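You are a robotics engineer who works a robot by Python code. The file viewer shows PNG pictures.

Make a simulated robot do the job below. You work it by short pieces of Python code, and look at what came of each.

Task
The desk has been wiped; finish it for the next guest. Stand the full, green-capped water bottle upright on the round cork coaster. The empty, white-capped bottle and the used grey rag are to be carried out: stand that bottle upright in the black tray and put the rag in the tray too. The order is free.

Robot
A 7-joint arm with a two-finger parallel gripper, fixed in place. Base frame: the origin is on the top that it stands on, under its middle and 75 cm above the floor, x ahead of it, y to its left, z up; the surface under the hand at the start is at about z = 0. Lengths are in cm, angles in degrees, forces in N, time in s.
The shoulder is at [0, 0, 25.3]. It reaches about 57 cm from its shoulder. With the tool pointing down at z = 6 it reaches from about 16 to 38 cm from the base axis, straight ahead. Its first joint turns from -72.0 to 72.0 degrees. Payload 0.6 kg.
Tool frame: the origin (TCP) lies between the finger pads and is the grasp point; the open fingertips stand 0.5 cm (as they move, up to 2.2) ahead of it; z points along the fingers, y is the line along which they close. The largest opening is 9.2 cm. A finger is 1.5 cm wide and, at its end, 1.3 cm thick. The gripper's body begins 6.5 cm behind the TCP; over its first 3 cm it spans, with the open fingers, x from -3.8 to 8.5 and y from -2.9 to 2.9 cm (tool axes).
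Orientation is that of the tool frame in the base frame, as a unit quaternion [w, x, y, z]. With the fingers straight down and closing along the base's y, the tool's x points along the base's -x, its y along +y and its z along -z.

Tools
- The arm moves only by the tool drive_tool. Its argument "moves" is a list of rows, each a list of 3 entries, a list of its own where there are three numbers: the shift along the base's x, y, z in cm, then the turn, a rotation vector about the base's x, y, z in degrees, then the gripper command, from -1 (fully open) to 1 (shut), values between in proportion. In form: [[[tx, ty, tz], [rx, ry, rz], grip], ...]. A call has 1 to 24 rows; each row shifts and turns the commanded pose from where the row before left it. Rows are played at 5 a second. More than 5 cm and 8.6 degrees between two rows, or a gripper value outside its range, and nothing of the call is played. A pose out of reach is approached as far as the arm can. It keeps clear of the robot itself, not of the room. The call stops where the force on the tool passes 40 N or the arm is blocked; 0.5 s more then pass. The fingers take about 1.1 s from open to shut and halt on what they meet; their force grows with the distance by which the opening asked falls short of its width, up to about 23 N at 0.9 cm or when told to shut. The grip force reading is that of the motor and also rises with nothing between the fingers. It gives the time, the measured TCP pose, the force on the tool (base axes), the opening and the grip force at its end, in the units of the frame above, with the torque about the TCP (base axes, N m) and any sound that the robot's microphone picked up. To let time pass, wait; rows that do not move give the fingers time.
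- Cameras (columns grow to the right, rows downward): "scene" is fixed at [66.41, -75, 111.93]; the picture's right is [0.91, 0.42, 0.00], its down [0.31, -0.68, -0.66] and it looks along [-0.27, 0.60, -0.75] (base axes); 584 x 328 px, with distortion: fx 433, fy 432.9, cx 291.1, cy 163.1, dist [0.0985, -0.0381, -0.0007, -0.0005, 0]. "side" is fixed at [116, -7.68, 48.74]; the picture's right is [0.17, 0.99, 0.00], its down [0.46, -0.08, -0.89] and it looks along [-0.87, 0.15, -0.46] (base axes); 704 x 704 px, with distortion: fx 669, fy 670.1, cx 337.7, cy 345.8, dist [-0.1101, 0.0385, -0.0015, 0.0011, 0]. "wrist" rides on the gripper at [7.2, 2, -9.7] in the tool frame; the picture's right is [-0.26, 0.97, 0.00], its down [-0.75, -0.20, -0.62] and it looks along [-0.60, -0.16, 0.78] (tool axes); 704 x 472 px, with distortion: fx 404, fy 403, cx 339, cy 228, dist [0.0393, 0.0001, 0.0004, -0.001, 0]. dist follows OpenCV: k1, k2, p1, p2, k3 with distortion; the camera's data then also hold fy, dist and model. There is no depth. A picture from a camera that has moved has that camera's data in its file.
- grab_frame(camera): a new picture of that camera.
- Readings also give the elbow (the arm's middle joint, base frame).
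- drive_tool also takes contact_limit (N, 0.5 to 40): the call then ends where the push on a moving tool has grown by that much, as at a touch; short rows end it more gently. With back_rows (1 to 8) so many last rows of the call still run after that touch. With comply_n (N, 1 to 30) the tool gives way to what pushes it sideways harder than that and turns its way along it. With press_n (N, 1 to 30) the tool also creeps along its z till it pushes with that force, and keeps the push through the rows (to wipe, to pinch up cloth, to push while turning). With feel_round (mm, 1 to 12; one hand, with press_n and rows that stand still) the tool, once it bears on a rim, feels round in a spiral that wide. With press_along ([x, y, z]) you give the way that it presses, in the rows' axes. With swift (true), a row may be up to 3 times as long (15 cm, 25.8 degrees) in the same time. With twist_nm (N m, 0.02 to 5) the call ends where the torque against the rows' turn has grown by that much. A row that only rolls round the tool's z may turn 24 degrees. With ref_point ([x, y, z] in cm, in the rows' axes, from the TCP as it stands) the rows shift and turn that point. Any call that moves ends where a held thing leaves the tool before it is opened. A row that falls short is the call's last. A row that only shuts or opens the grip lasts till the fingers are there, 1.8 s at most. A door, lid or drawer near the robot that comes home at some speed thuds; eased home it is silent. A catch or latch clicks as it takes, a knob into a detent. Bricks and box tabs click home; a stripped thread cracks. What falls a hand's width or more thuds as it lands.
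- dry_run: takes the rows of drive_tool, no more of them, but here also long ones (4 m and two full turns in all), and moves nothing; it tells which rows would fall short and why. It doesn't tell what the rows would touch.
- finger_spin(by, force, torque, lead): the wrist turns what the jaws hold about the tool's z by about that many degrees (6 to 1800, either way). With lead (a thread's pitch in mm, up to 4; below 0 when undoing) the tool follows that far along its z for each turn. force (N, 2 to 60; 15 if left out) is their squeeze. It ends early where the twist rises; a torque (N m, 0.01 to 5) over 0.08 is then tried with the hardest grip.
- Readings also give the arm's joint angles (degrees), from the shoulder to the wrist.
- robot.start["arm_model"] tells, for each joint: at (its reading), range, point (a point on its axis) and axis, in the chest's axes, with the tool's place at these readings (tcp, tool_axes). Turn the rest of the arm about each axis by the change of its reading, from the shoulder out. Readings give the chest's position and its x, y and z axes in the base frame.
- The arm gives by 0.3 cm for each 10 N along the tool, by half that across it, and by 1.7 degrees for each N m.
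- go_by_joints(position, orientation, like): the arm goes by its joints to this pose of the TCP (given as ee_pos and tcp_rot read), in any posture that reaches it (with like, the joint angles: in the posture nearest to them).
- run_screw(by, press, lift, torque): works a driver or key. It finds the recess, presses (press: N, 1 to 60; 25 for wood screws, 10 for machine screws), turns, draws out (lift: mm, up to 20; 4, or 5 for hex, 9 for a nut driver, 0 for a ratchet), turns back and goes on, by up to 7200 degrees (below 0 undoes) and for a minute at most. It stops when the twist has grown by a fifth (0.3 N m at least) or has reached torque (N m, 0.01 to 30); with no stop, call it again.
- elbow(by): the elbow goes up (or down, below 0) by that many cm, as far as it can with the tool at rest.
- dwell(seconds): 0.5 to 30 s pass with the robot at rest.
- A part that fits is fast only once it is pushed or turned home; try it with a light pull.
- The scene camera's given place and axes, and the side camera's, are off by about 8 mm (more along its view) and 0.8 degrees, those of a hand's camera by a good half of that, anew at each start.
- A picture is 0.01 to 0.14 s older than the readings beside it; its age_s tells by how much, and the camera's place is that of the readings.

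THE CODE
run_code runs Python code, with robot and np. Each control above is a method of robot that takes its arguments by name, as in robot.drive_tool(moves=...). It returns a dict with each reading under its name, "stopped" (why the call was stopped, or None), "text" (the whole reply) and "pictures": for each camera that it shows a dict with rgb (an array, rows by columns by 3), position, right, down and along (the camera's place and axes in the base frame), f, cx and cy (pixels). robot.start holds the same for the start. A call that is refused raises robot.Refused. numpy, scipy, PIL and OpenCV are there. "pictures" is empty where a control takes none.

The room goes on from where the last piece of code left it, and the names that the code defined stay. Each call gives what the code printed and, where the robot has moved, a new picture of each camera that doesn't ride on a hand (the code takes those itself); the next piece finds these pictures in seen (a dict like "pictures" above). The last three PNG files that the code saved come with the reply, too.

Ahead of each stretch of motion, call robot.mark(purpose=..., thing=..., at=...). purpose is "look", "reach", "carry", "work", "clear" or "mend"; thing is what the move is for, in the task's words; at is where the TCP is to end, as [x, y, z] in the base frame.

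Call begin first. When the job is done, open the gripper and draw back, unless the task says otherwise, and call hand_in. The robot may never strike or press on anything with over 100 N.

Request:
begin()

```text
The code runs in /workdir/runs/start0.
t: 0.0
ee_pos: [19.06, -7.2, 31.58]
tcp_rot: [0.001, 0.0, 1.0, 0.0]
wrist_force: [-0.1, 0.4, -0.6]
moment: [-0.02, -0.01, -0.02]
gripper_width: 9.21
grip_force: 0.0
joint angles: [20.7, -0.7, -0.3, 80.5, -0.1, 100.2, -20.8]
elbow: [2.02, -0.93, 44.4]
chest position: [-0.1, 0.04, 25.42]
chest axes: [[1.0, 0.0, 0.0], [0.0, 1.0, 0.0], [0.0, 0.0, 1.0]]
at 0 s; pictures: scene, side
```

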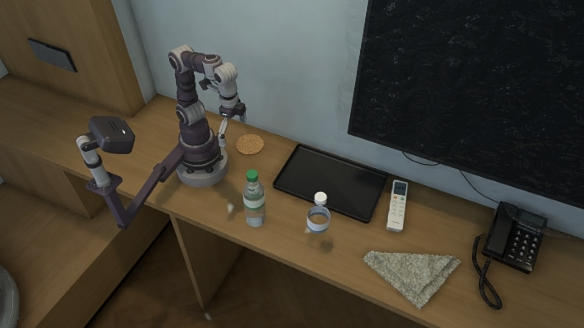

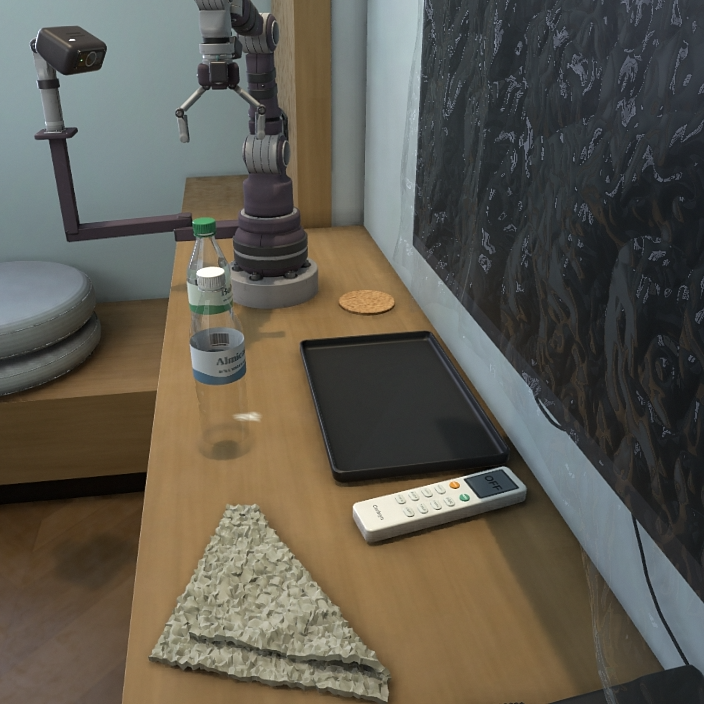

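```python
import cv2
from PIL import Image
print(robot.start.keys())
print(robot.start['arm_model'])
for k,v in robot.start['pictures'].items():
    print(k,{a:b for a,b in v.items() if a!='rgb'})
P=robot.start['pictures']
w=robot.grab_frame(camera='wrist')
print(w['text'])
W0=w['pictures']['wrist']
print({a:b for a,b in W0.items() if a!='rgb'})
Image.fromarray(W0['rgb']).save('w0.png')
Image.fromarray(P['scene']['rgb']).resize((1752,984),Image.BICUBIC).save('sc.png')
Image.fromarray(P['side']['rgb']).resize((1408,1408),Image.BICUBIC).save('si.png')
```

```text
dict_keys(['stopped', 'text', 't', 'ee_pos', 'tcp_rot', 'wrist_force', 'moment', 'gripper_width', 'grip_force', 'joint angles', 'elbow', 'chest position', 'chest axes', 'pictures', 'arm_model'])
{'at': [20.65, -0.68, -0.29, 80.53, -0.14, 100.15, -20.81], 'range': [[-69.0, 69.0], [-84.0, 118.0], [-147.0, 147.0], [2.0, 147.0], [-84.0, 84.0], [-115.0, 115.0], [-172.0, 172.0]], 'point': [[0.0, 0.0, -10.3], [0.0, 0.0, 0.0], [-0.06, 0.02, 5.7], [1.9, -0.73, 19.03], [14.66, -5.61, 23.77], [19.0, -7.26, 24.6], [19.0, -7.26, 18.8]], 'axis': [[0.0, 0.0, -1.0], [0.3527, 0.9357, 0.0], [-0.0111, 0.0042, 0.9999], [0.3574, 0.934, 0.0001], [0.1647, -0.063, -0.9843], [0.3551, 0.9348, -0.0004], [-0.0001, -0.0004, -1.0]], 'slides': [False, False, False, False, False, False, False], 'tcp': [19.0, -7.27, 6.2], 'tool_axes': [[-1.0, -0.0001, 0.0001], [-0.0001, 1.0, -0.0004], [-0.0001, -0.0004, -1.0]]}
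scene {'position': array([ 66.41, -75.  , 111.93]), 'right': array([0.9093, 0.4161, 0.    ]), 'down': array([ 0.3126, -0.6831, -0.66  ]), 'along': array([-0.2746,  0.6001, -0.7513]), 'f': 433.0, 'cx': 291.1, 'cy': 163.1, 'fy': 432.9, 'dist': array([ 0.0985, -0.0381, -0.0007, -0.0005,  0.    ]), 'model': 'radial', 'age_s': 0.108}
wrist {'position': array([11.74, -5.36, 41.05]), 'right': array([ 2.608e-01,  9.654e-01, -6.000e-04]), 'down': array([ 0.7521, -0.2028,  0.627 ]), 'along': array([ 0.6052, -0.164 , -0.779 ]), 'f': 404.0, 'cx': 339.0, 'cy': 228.0, 'fy': 403.0, 'dist': array([ 0.0393,  0.0001,  0.0004, -0.001 ,  0.    ]), 'model': 'radial', 'age_s': 0.107}
side {'position': array([116.  ,  -7.68,  48.74]), 'right': array([0.1681, 0.9858, 0.    ]), 'down': array([ 0.4559, -0.0777, -0.8867]), 'along': array([-0.874 ,  0.149 , -0.4624]), 'f': 669.0, 'cx': 337.7, 'cy': 345.8, 'fy': 670.1, 'dist': array([-0.1101,  0.0385, -0.0015,  0.0011,  0.    ]), 'model': 'radial', 'age_s': 0.129}
taken
{'position': array([11.74, -5.36, 41.05]), 'right': array([ 2.608e-01,  9.654e-01, -6.000e-04]), 'down': array([ 0.7521, -0.2028,  0.627 ]), 'along': array([ 0.6052, -0.164 , -0.779 ]), 'f': 404.0, 'cx': 339.0, 'cy': 228.0, 'fy': 403.0, 'dist': array([ 0.0393,  0.0001,  0.0004, -0.001 ,  0.    ]), 'model': 'radial', 'age_s': 0.107}
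at 0 s; pictures: w0.png, sc.png, si.png
```

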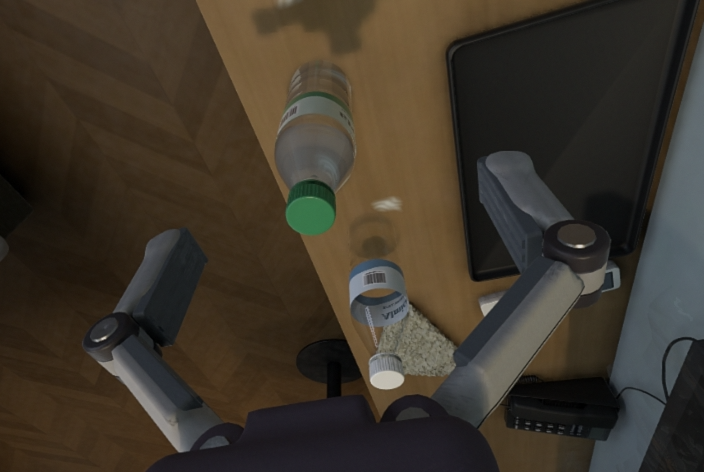

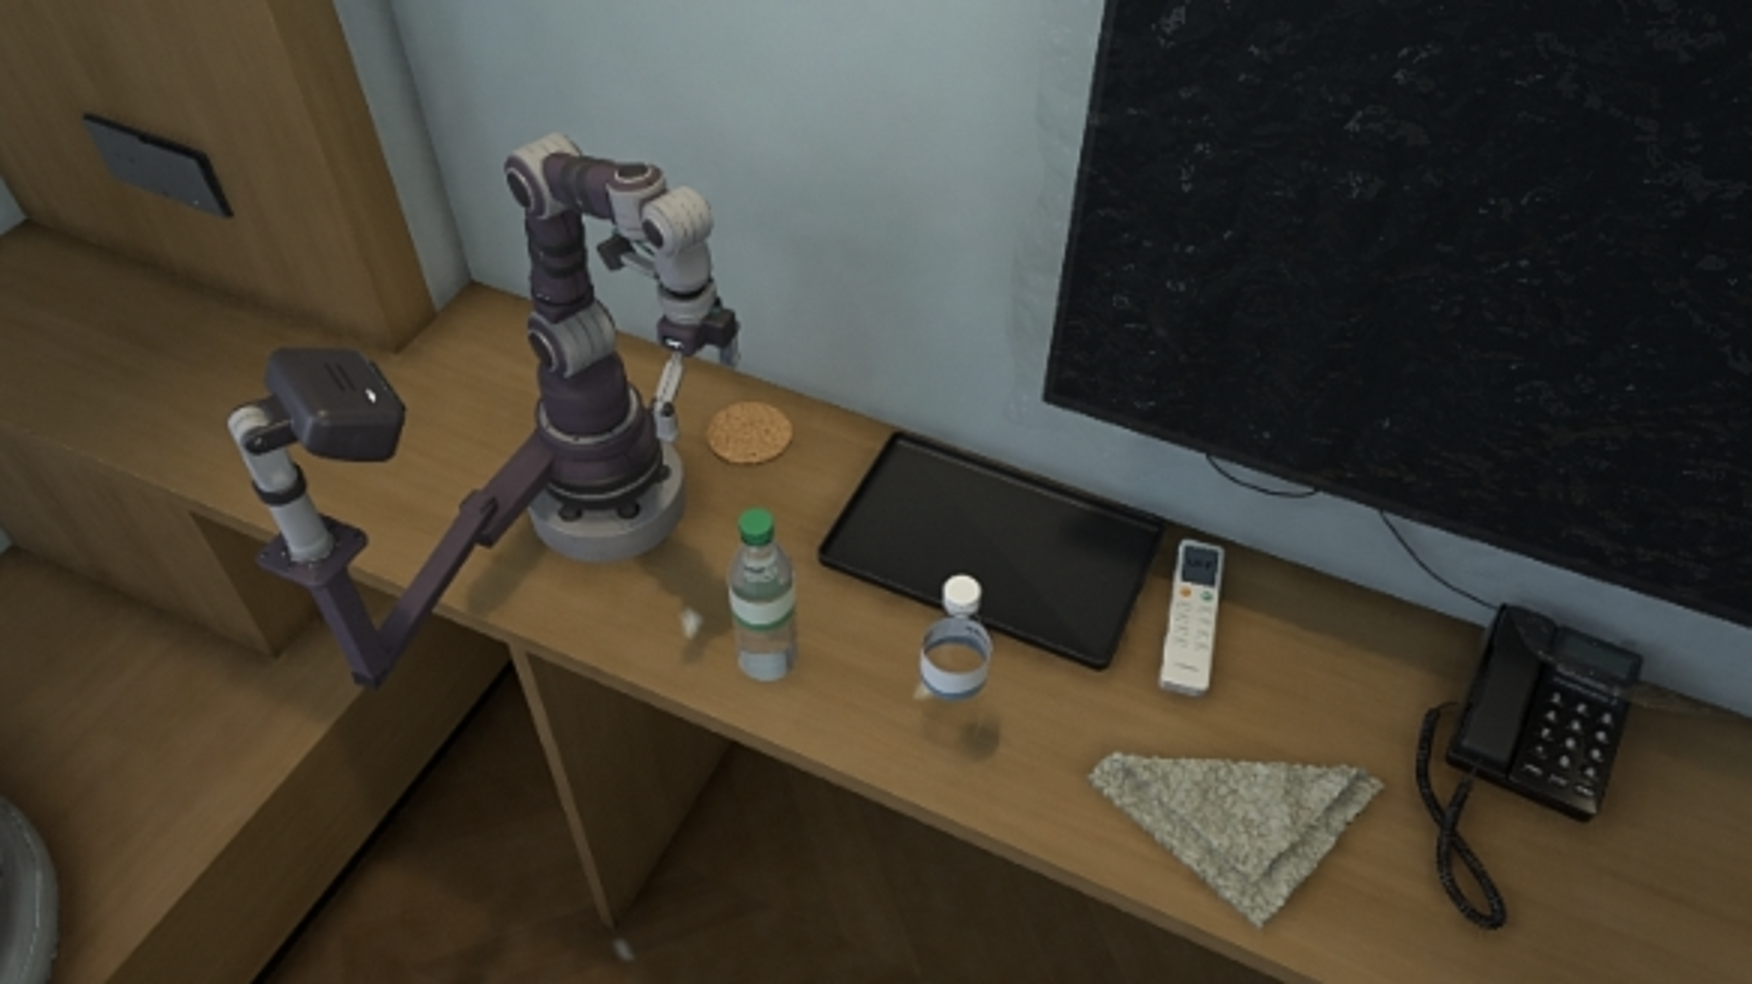

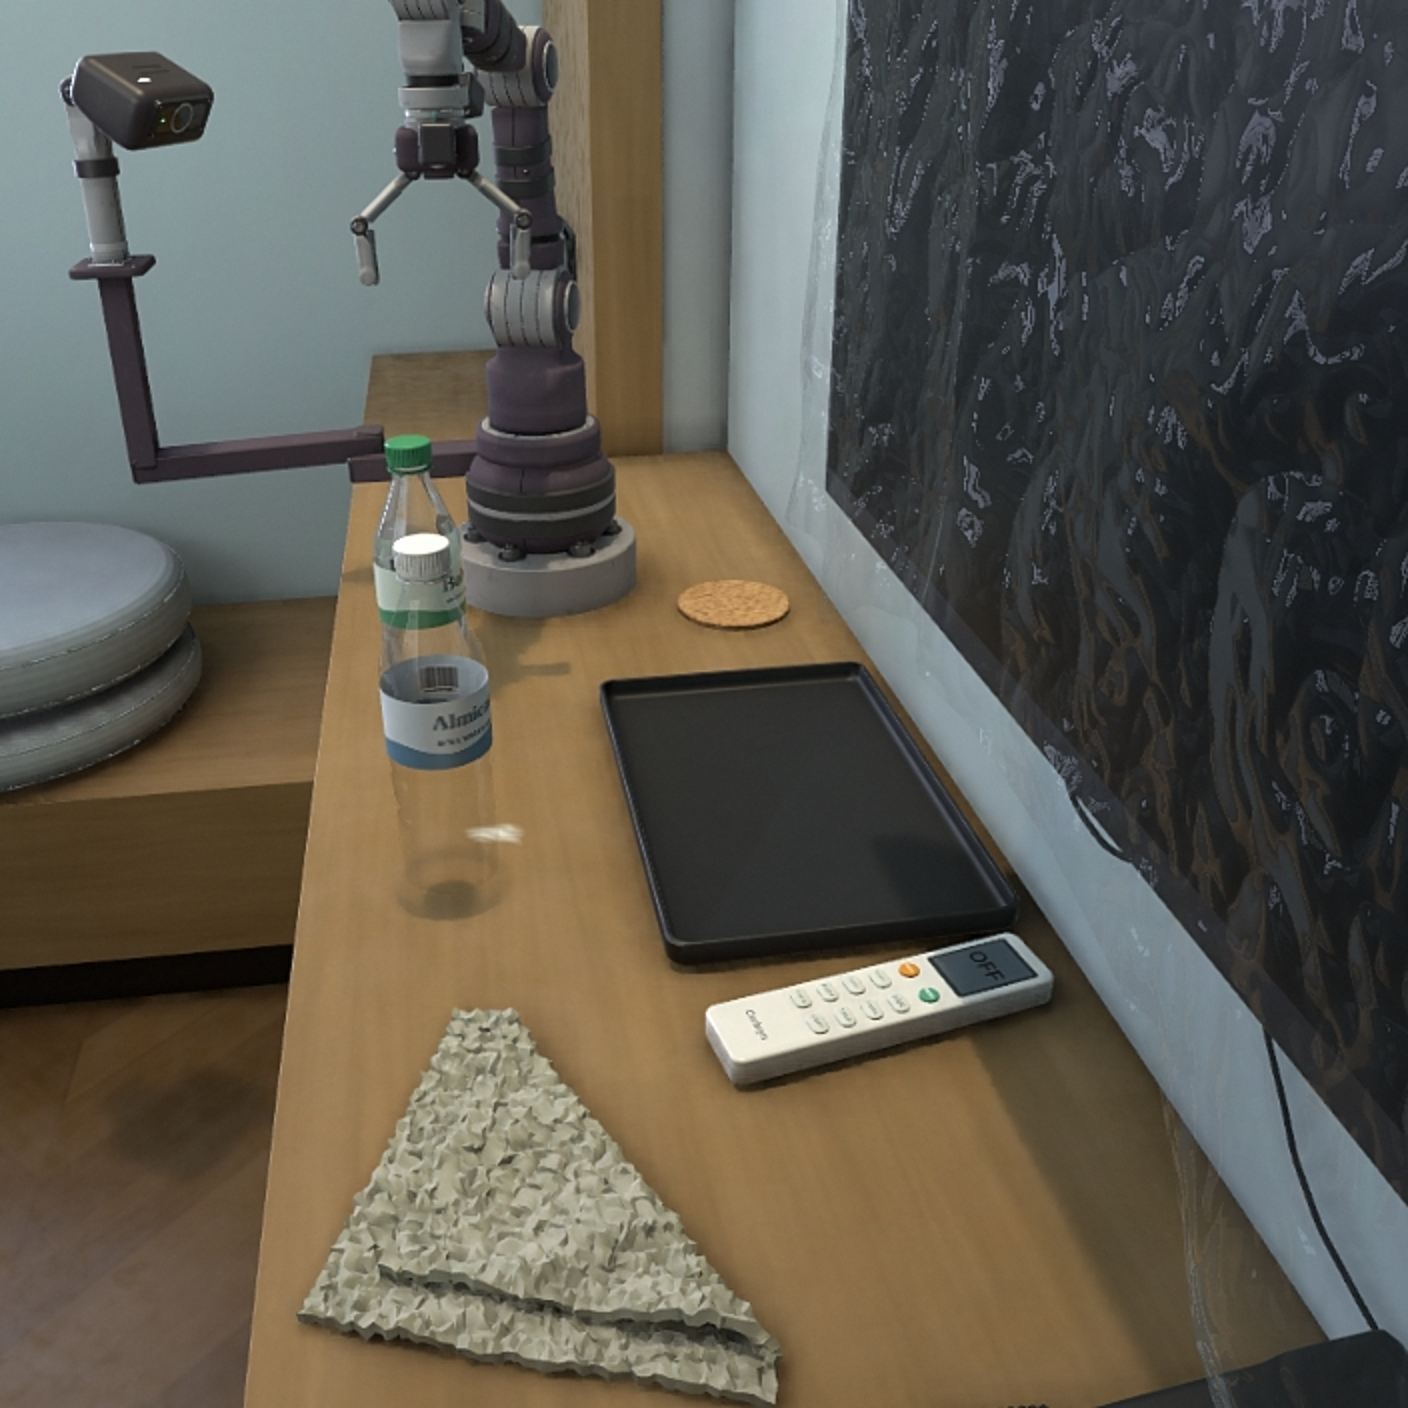

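```python
from scipy.spatial.transform import Rotation as Rot
def K(c): return np.array([[c['f'],0,c['cx']],[0,c.get('fy',c['f']),c['cy']],[0,0,1.]])
def Rm(c): return np.array([c['right'],c['down'],c['along']],float)
def ray(c,u,v):
    p=cv2.undistortPoints(np.array([[[u,v]]],float),K(c),np.array(c['dist'],float))[0,0]
    d=Rm(c).T@np.array([p[0],p[1],1.]); return np.array(c['position'],float),d/np.linalg.norm(d)
def onz(c,u,v,z=0):
    o,d=ray(c,u,v); return o+d*(z-o[2])/d[2]
def proj(c,X):
    X=np.atleast_2d(np.array(X,float)); Y=(X-np.array(c['position']))@Rm(c).T
    return cv2.projectPoints(Y,np.zeros(3),np.zeros(3),K(c),np.array(c['dist'],float))[0][:,0]
def tri(obs):
    A=np.zeros((3,3));b=np.zeros(3);rs=[]
    for c,u,v in obs:
        o,d=ray(c,u,v);M=np.eye(3)-np.outer(d,d);A+=M;b+=M@o;rs.append((o,M))
    X=np.linalg.solve(A,b); return X.round(2),[round(float(np.linalg.norm(M@(X-o))),2) for o,M in rs]
def crop(c,box,s,name):
    im=Image.fromarray(c['rgb']).crop(box); im=im.resize((im.width*s,im.height*s),Image.BICUBIC); im.save(name); return im
np.set_printoptions(precision=2,suppress=True,linewidth=160)
SC,SI=P['scene'],P['side']
def sc(u,v): return (SC,(u+.5)/3-.5,(v+.5)/3-.5)
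def si(u,v): return (SI,(u+.5)/2-.5,(v+.5)/2-.5)
print('green cap',tri([sc(757,522),si(408,442),(W0,311,215)]), tri([sc(757,522),si(408,442)]))
print('white cap',tri([sc(962,590),si(421,544),(W0,387,380)]), tri([sc(962,590),si(421,544)]))
print('coaster',tri([sc(750,431),si(734,602)]),onz(*sc(750,431),.5),onz(*si(734,602),.5))
print('coaster edges',onz(*si(678,603),.5),onz(*si(790,603),.5))
for n,a,b in [('tray1',(820,556),(601,683)),('tray2',(897,431),(865,661)),('tray3',(1167,520),(1021,913)),('tray4',(1106,665),(671,952)),
  ('ragA',(1090,775),(453,1012)),('ragB',(1114,754),(515,1010)),('ragC',(1383,785),(778,1398)),('ragD',(1260,925),(299,1313))]:
    print(n,tri([sc(*a),si(*b)]),onz(*sc(*a),1),onz(*si(*b),1))
print('base green',onz(*sc(767,660)),'base white',onz(*si(450,885)),onz(W0,374,237))
print('desk edge',[onz(*si(*p)) for p in [(352,485),(300,880),(245,1400)]])
print('wall',[onz(*si(*p)) for p in [(729,452),(1040,910),(1330,1340)]])
print('tv corner',tri([sc(1045,400),si(827,489)]))
crop(W0,(240,30,520,420),4,'a.png')
crop(SI,(160,200,300,480),5,'b.png')
crop(SC,(220,120,480,320),6,'c.png')
```

```text
green cap (array([ 25.37, -10.85,  21.74]), [0.02, 0.07, 0.07]) (array([ 25.43, -10.9 ,  21.8 ]), [0.01, 0.01])
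white cap (array([44.94, -9.98, 21.51]), [0.15, 0.19, 0.14]) (array([ 45.07, -10.08,  21.68]), [0.11, 0.11])
coaster (array([ 8.51, 16.05,  0.63]), [0.18, 0.18]) [ 8.35 16.39  0.5 ] [ 8.52 15.92  0.5 ]
coaster edges [ 7.9  10.94  0.5 ] [ 9.58 20.82  0.5 ]
tray1 (array([24.72,  2.01,  1.73]), [0.02, 0.02]) [24.45  2.49  1.  ] [23.27  2.19  1.  ]
tray2 (array([24.57, 22.99,  1.63]), [0.25, 0.25]) [24.42 23.22  1.  ] [22.99 23.7   1.  ]
tray3 (array([57.24, 22.93,  1.21]), [0.01, 0.01]) [57.22 23.12  1.  ] [56.99 23.05  1.  ]
tray4 (array([56.97,  2.05,  0.97]), [0.07, 0.07]) [57.    1.95  1.  ] [56.95  2.1   1.  ]
ragA (array([ 59.38, -10.23,   0.41]), [0.01, 0.01]) [ 59.41 -10.56   1.  ] [ 60.08 -10.21   1.  ]
ragB (array([60.67, -7.14,  0.97]), [0.28, 0.28]) [60.79 -7.45  1.  ] [60.43 -6.92  1.  ]
ragC (array([84.41,  1.52, -0.49]), [0.45, 0.45]) [84.35  0.04  1.  ] [85.04  1.62  1.  ]
ragD (array([ 77.24, -17.43,  -0.2 ]), [0.08, 0.08]) [ 77.17 -18.12   1.  ] [ 78.11 -17.13   1.  ]
base green [ 25.14 -11.27   0.  ] base white [ 47.   -10.14   0.  ] [46.33 -9.92  0.  ]
desk edge [array([-32.23, -19.68,   0.  ]), array([ 45.  , -19.48,   0.  ]), array([ 81.23, -19.24,   0.  ])]
wall [array([-36.64,  24.83,   0.  ]), array([55.68, 24.96,  0.  ]), array([86.31, 25.14,  0.  ])]
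tv corner (array([44.12, 13.44, 23.19]), [0.1, 0.1])
at 0 s; pictures: a.png, b.png, c.png
```

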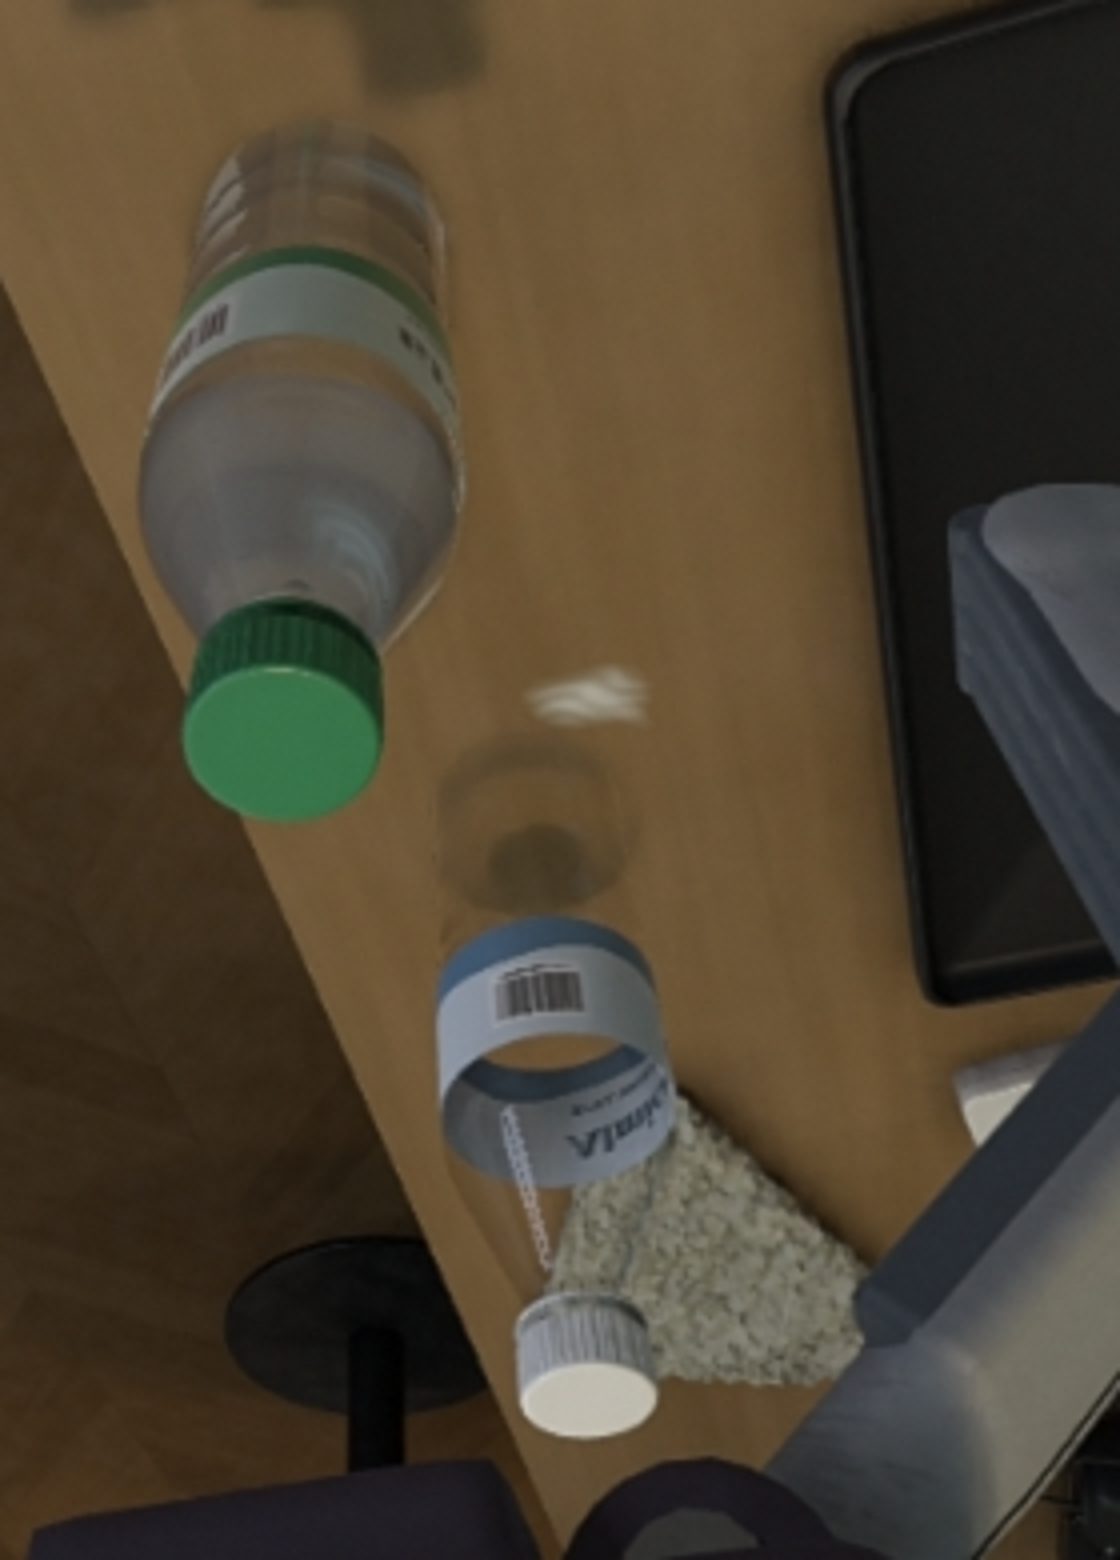

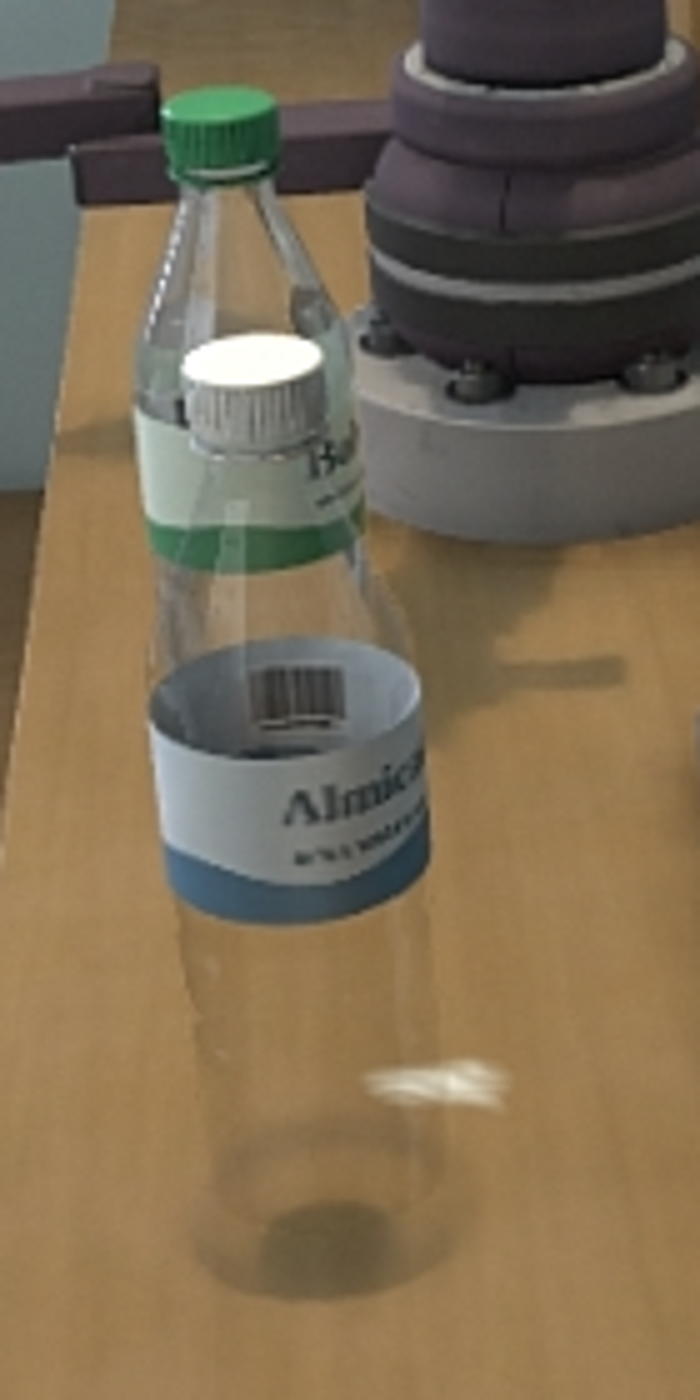

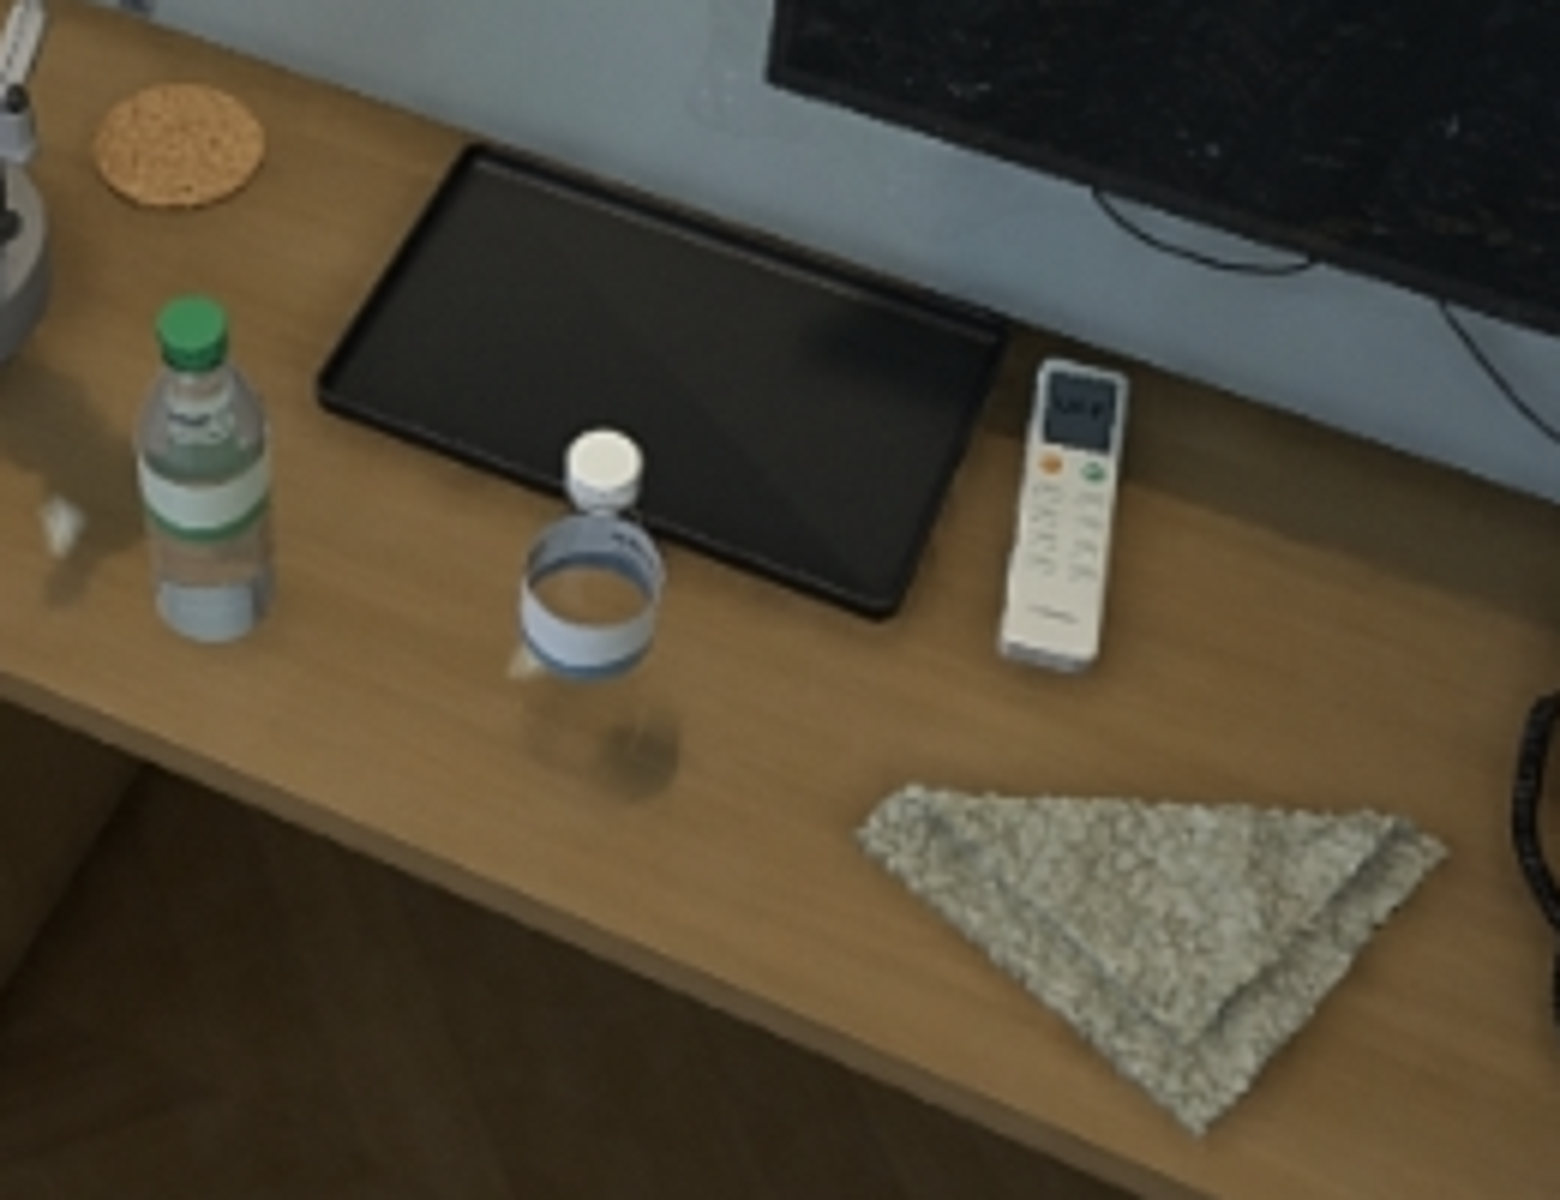

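```python
def q2R(q): return Rot.from_quat([q[1],q[2],q[3],q[0]])
R0=Rot.from_matrix(np.array([[-1,0,0],[0,1,0],[0,0,-1.]]))
def ori(yaw,pitch,roll=0):
    # pitch: degrees below horizontal of tool z, 90 = down
    return Rot.from_euler('z',yaw,degrees=True)*Rot.from_euler('y',-(90-pitch),degrees=True)*R0*Rot.from_euler('z',roll,degrees=True)
cur=dict(p=np.array(robot.start['ee_pos'],float),R=q2R(robot.start['tcp_rot']),g=-1.)
def rows_from(poses,p=None,R=None):
    p=cur['p'] if p is None else p; R=cur['R'] if R is None else R; out=[]
    for pp,RR,g in poses:
        pp=np.array(pp,float)
        out.append([(pp-p).round(4).tolist(),np.degrees((RR*R.inv()).as_rotvec()).round(4).tolist(),float(g)]);p=pp;R=RR
    return out
def dry(poses):
    try: print(robot.dry_run(moves=rows_from(poses))['text'])
    except robot.Refused as e: print('refused',e)
def pol(r,az,z): return np.array([r*np.cos(np.radians(az)),r*np.sin(np.radians(az)),z])
print('rag direct'); dry([([40,-6,25],ori(-8,40),0),([58.5,-8.4,1.8],ori(-8,24),0)])
print('green'); dry([([25.4,-10.9,26],ori(0,90),0),([25.4,-10.9,21.2],ori(0,90),0),([25.4,-10.9,25.2],ori(0,90),1),(pol(21,20,25.2),ori(0,90),1),([8.5,16.1,25],ori(0,90),1),([8.5,16.1,21.6],ori(0,90),1),([8.5,16.1,28],ori(0,90),0)])
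for th in (50,54,57):
    print('white',th); dry([(pol(41,-12.5,26),ori(-12.5,th),0),([45,-10,20.6],ori(-12.5,th),0)])
for r in (54,55,55.5,56):
    print('rake',r); dry([(pol(41,-12.5,26),ori(-12.5,50),0),(pol(r,-8,20),ori(-8,10),1),(pol(r,-8,17.5),ori(-8,10),1)])
crop(SI,(160,30,330,170),7,'a.png')
crop(SI,(210,190,410,330),7,'b.png')
crop(SC,(160,40,280,195),8,'c.png')
```

```text
rag direct
would fall short: row 2 (row 2: the arm is stretched; short by 8.8 cm and 5.0 degrees; no clear posture reaches the last pose from here)
green
every row is in reach
white 50
every row is in reach
white 54
every row is in reach
white 57
every row is in reach
rake 54
every row is in reach
rake 55
every row is in reach
rake 55.5
every row is in reach
rake 56
every row is in reach
at 0 s; pictures: scene, side, a.png, b.png, c.png
```

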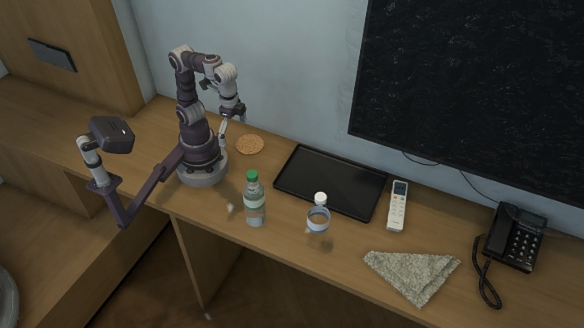

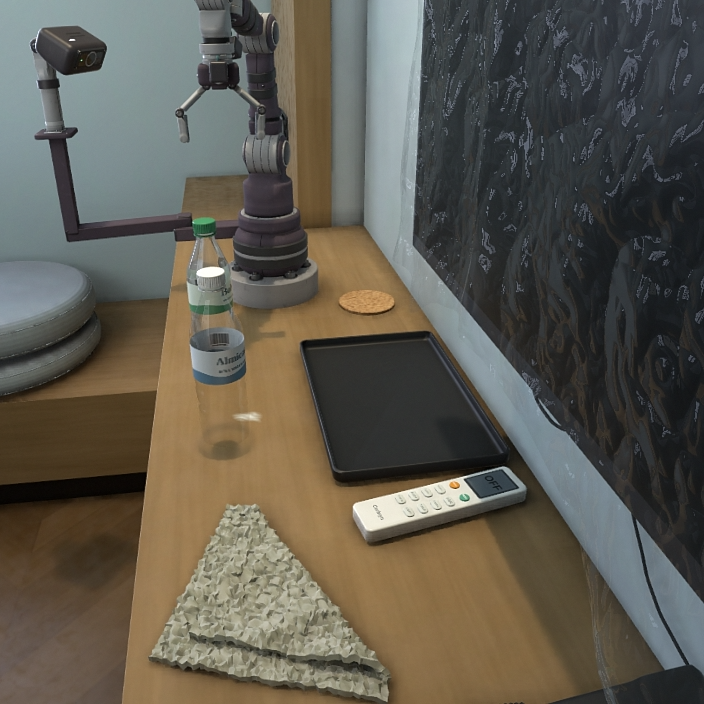

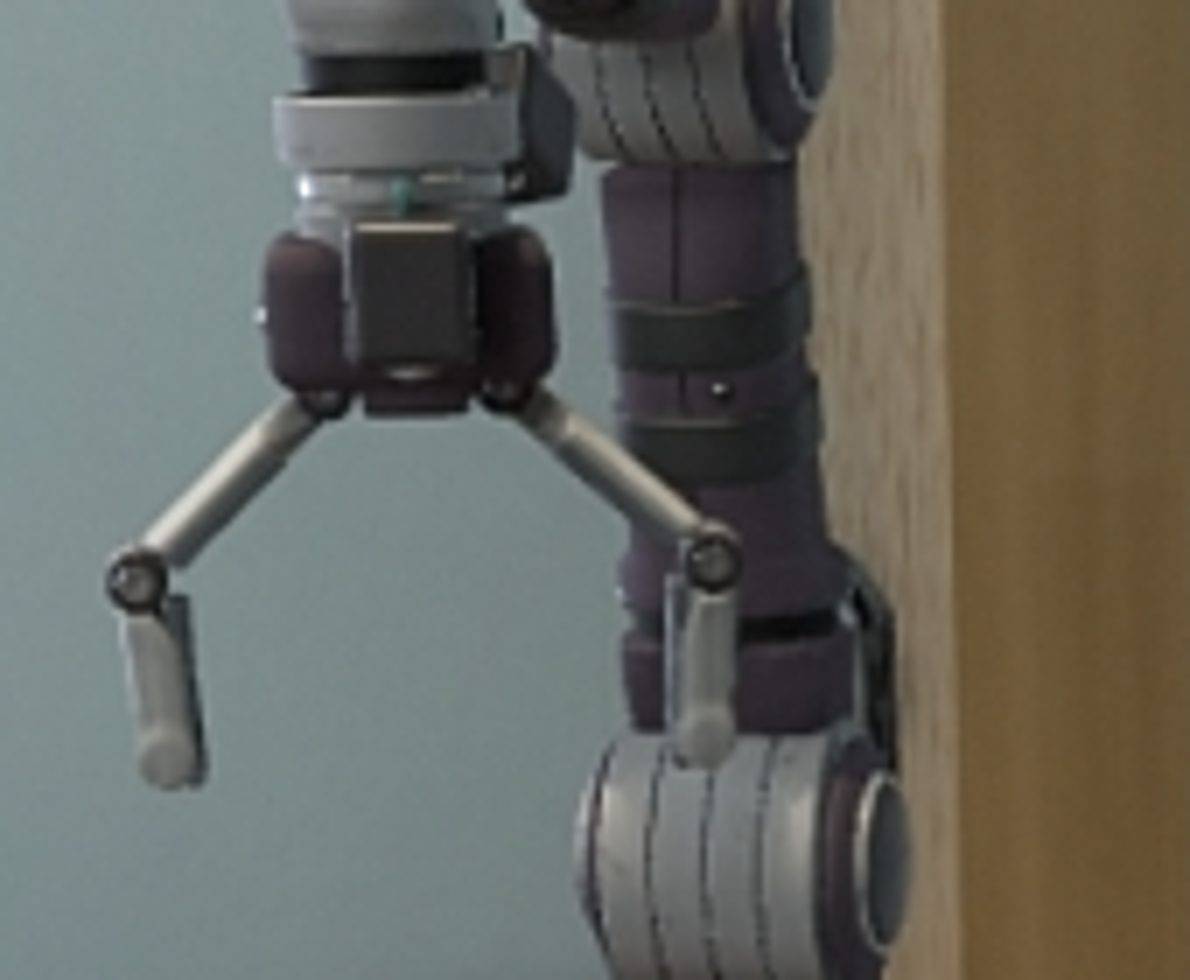

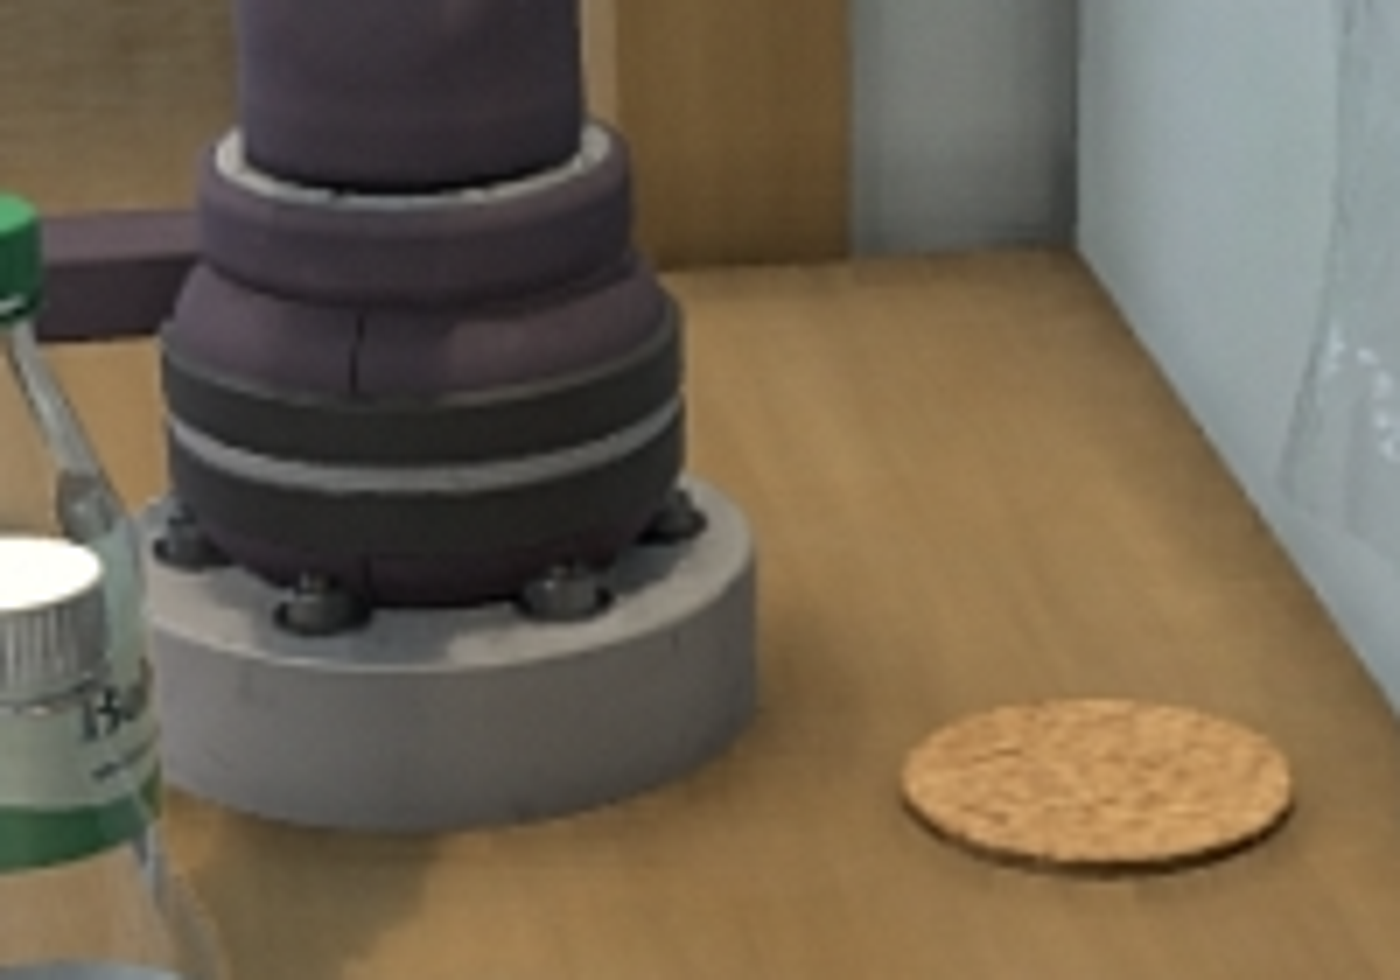

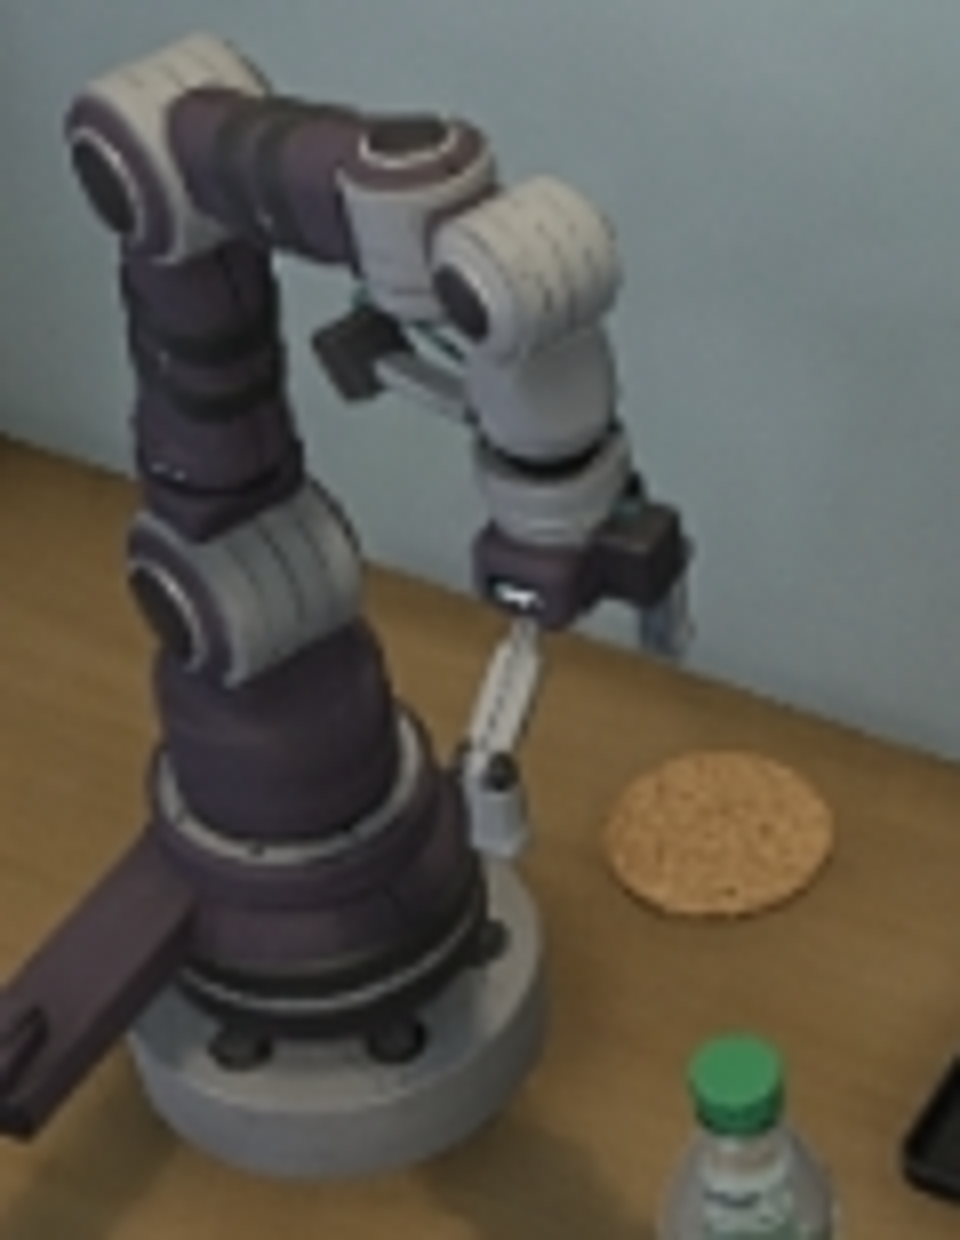

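```python
tp=cur['p']
def cp(c,x0,y0,s,u,v): return (c,x0+(u+.5)/s-.5,y0+(v+.5)/s-.5)
print('side tips pred',proj(SI,[tp+[0,-4.6,-.5],tp+[0,4.6,-.5]]),'obs',cp(SI,160,30,7,207,783)[1:],cp(SI,160,30,7,672,765)[1:])
print('scene tip pred',(proj(SC,[tp+[0,-5.25,-.5],tp+[0,5.25,-.5],[0,0,25.3],[0,0,0]])-[160,40]+.5)*8)
print('wrist tips',proj(W0,[tp+[a,b,-.5] for b in(-4.6,4.6) for a in (-.75,.75)]))
# plinth
pts=[onz(*cp(SI,210,190,7,*p)) for p in [(180,792),(280,820),(400,828),(520,818),(640,788),(730,745)]]
print([ (p[:2],round(np.hypot(*p[:2]),2)) for p in pts])
pts=[onz(*cp(SC,160,40,8,*p)) for p in [(150,1090),(220,1155),(320,1178),(420,1160),(500,1105),(545,1030)]]
print([ (p[:2],round(np.hypot(*p[:2]),2)) for p in pts])
def onx(c,u,v,x):
    o,d=ray(c,u,v); return o+d*(x-o[0])/d[0]
for nm,x,L in [('green',25.4,[((161,108),(277,102)),((166,158),(280,153)),((182,195),(272,190)),((160,265),(318,265)),((135,350),(355,345)),((135,400),(362,400))]),
   ('white',45,[((181,366),(324,354)),((188,432),(328,422)),((205,465),(320,458)),((178,560),(375,555)),((148,660),(415,645)),((148,702),(424,690)),((166,868),(432,855))])]:
    for a,b in L:
        A=onx(*cp(SI,160,200,5,*a),x);B=onx(*cp(SI,160,200,5,*b),x);print(nm,(A+B)/2,round(np.linalg.norm(A-B),2))
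crop(W0,(60,130,640,472),3,'a.png')
```

```text
side tips pred [[192.35 143.72]
 [258.03 140.95]] obs (189.14285714285714, 141.42857142857144) (255.57142857142856, 138.85714285714286)
scene tip pred [[ 521.3   858.67]
 [ 678.97  653.95]
 [ 259.83  586.14]
 [ 363.96 1033.11]]
wrist tips [[196.19 227.9 ]
 [217.38 261.22]
 [496.76 160.89]
 [497.94 203.4 ]]
[(array([ 4.24, -7.37]), np.float64(8.5)), (array([ 6.45, -4.91]), np.float64(8.11)), (array([ 7.47, -1.93]), np.float64(7.71)), (array([7.37, 1.13]), np.float64(7.46)), (array([6.02, 4.36]), np.float64(7.43)), (array([3.65, 7.02]), np.float64(7.92))]
[(array([-6.32, -6.37]), np.float64(8.97)), (array([-1.76, -8.09]), np.float64(8.28)), (array([ 2.6 , -7.43]), np.float64(7.87)), (array([ 5.8 , -4.94]), np.float64(7.62)), (array([ 7.27, -1.06]), np.float64(7.35)), (array([6.89, 3.29]), np.float64(7.64))]
green [ 25.4  -10.96  21.8 ] 3.16
green [ 25.4  -10.97  20.36] 3.13
green [ 25.4  -10.95  19.29] 2.48
green [ 25.4  -10.79  17.16] 4.39
green [ 25.4  -10.83  14.69] 6.19
green [ 25.4  -10.86  13.1 ] 6.44
white [ 45.   -10.01  21.75] 3.18
white [ 45.   -10.02  20.14] 3.14
white [45.   -9.99 19.3 ] 2.59
white [45.   -9.87 16.91] 4.49
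white [45.   -9.95 14.49] 6.18
white [45.   -9.94 13.36] 6.42
white [ 45.  -10.    8.9] 6.36
at 0 s; pictures: a.png
```

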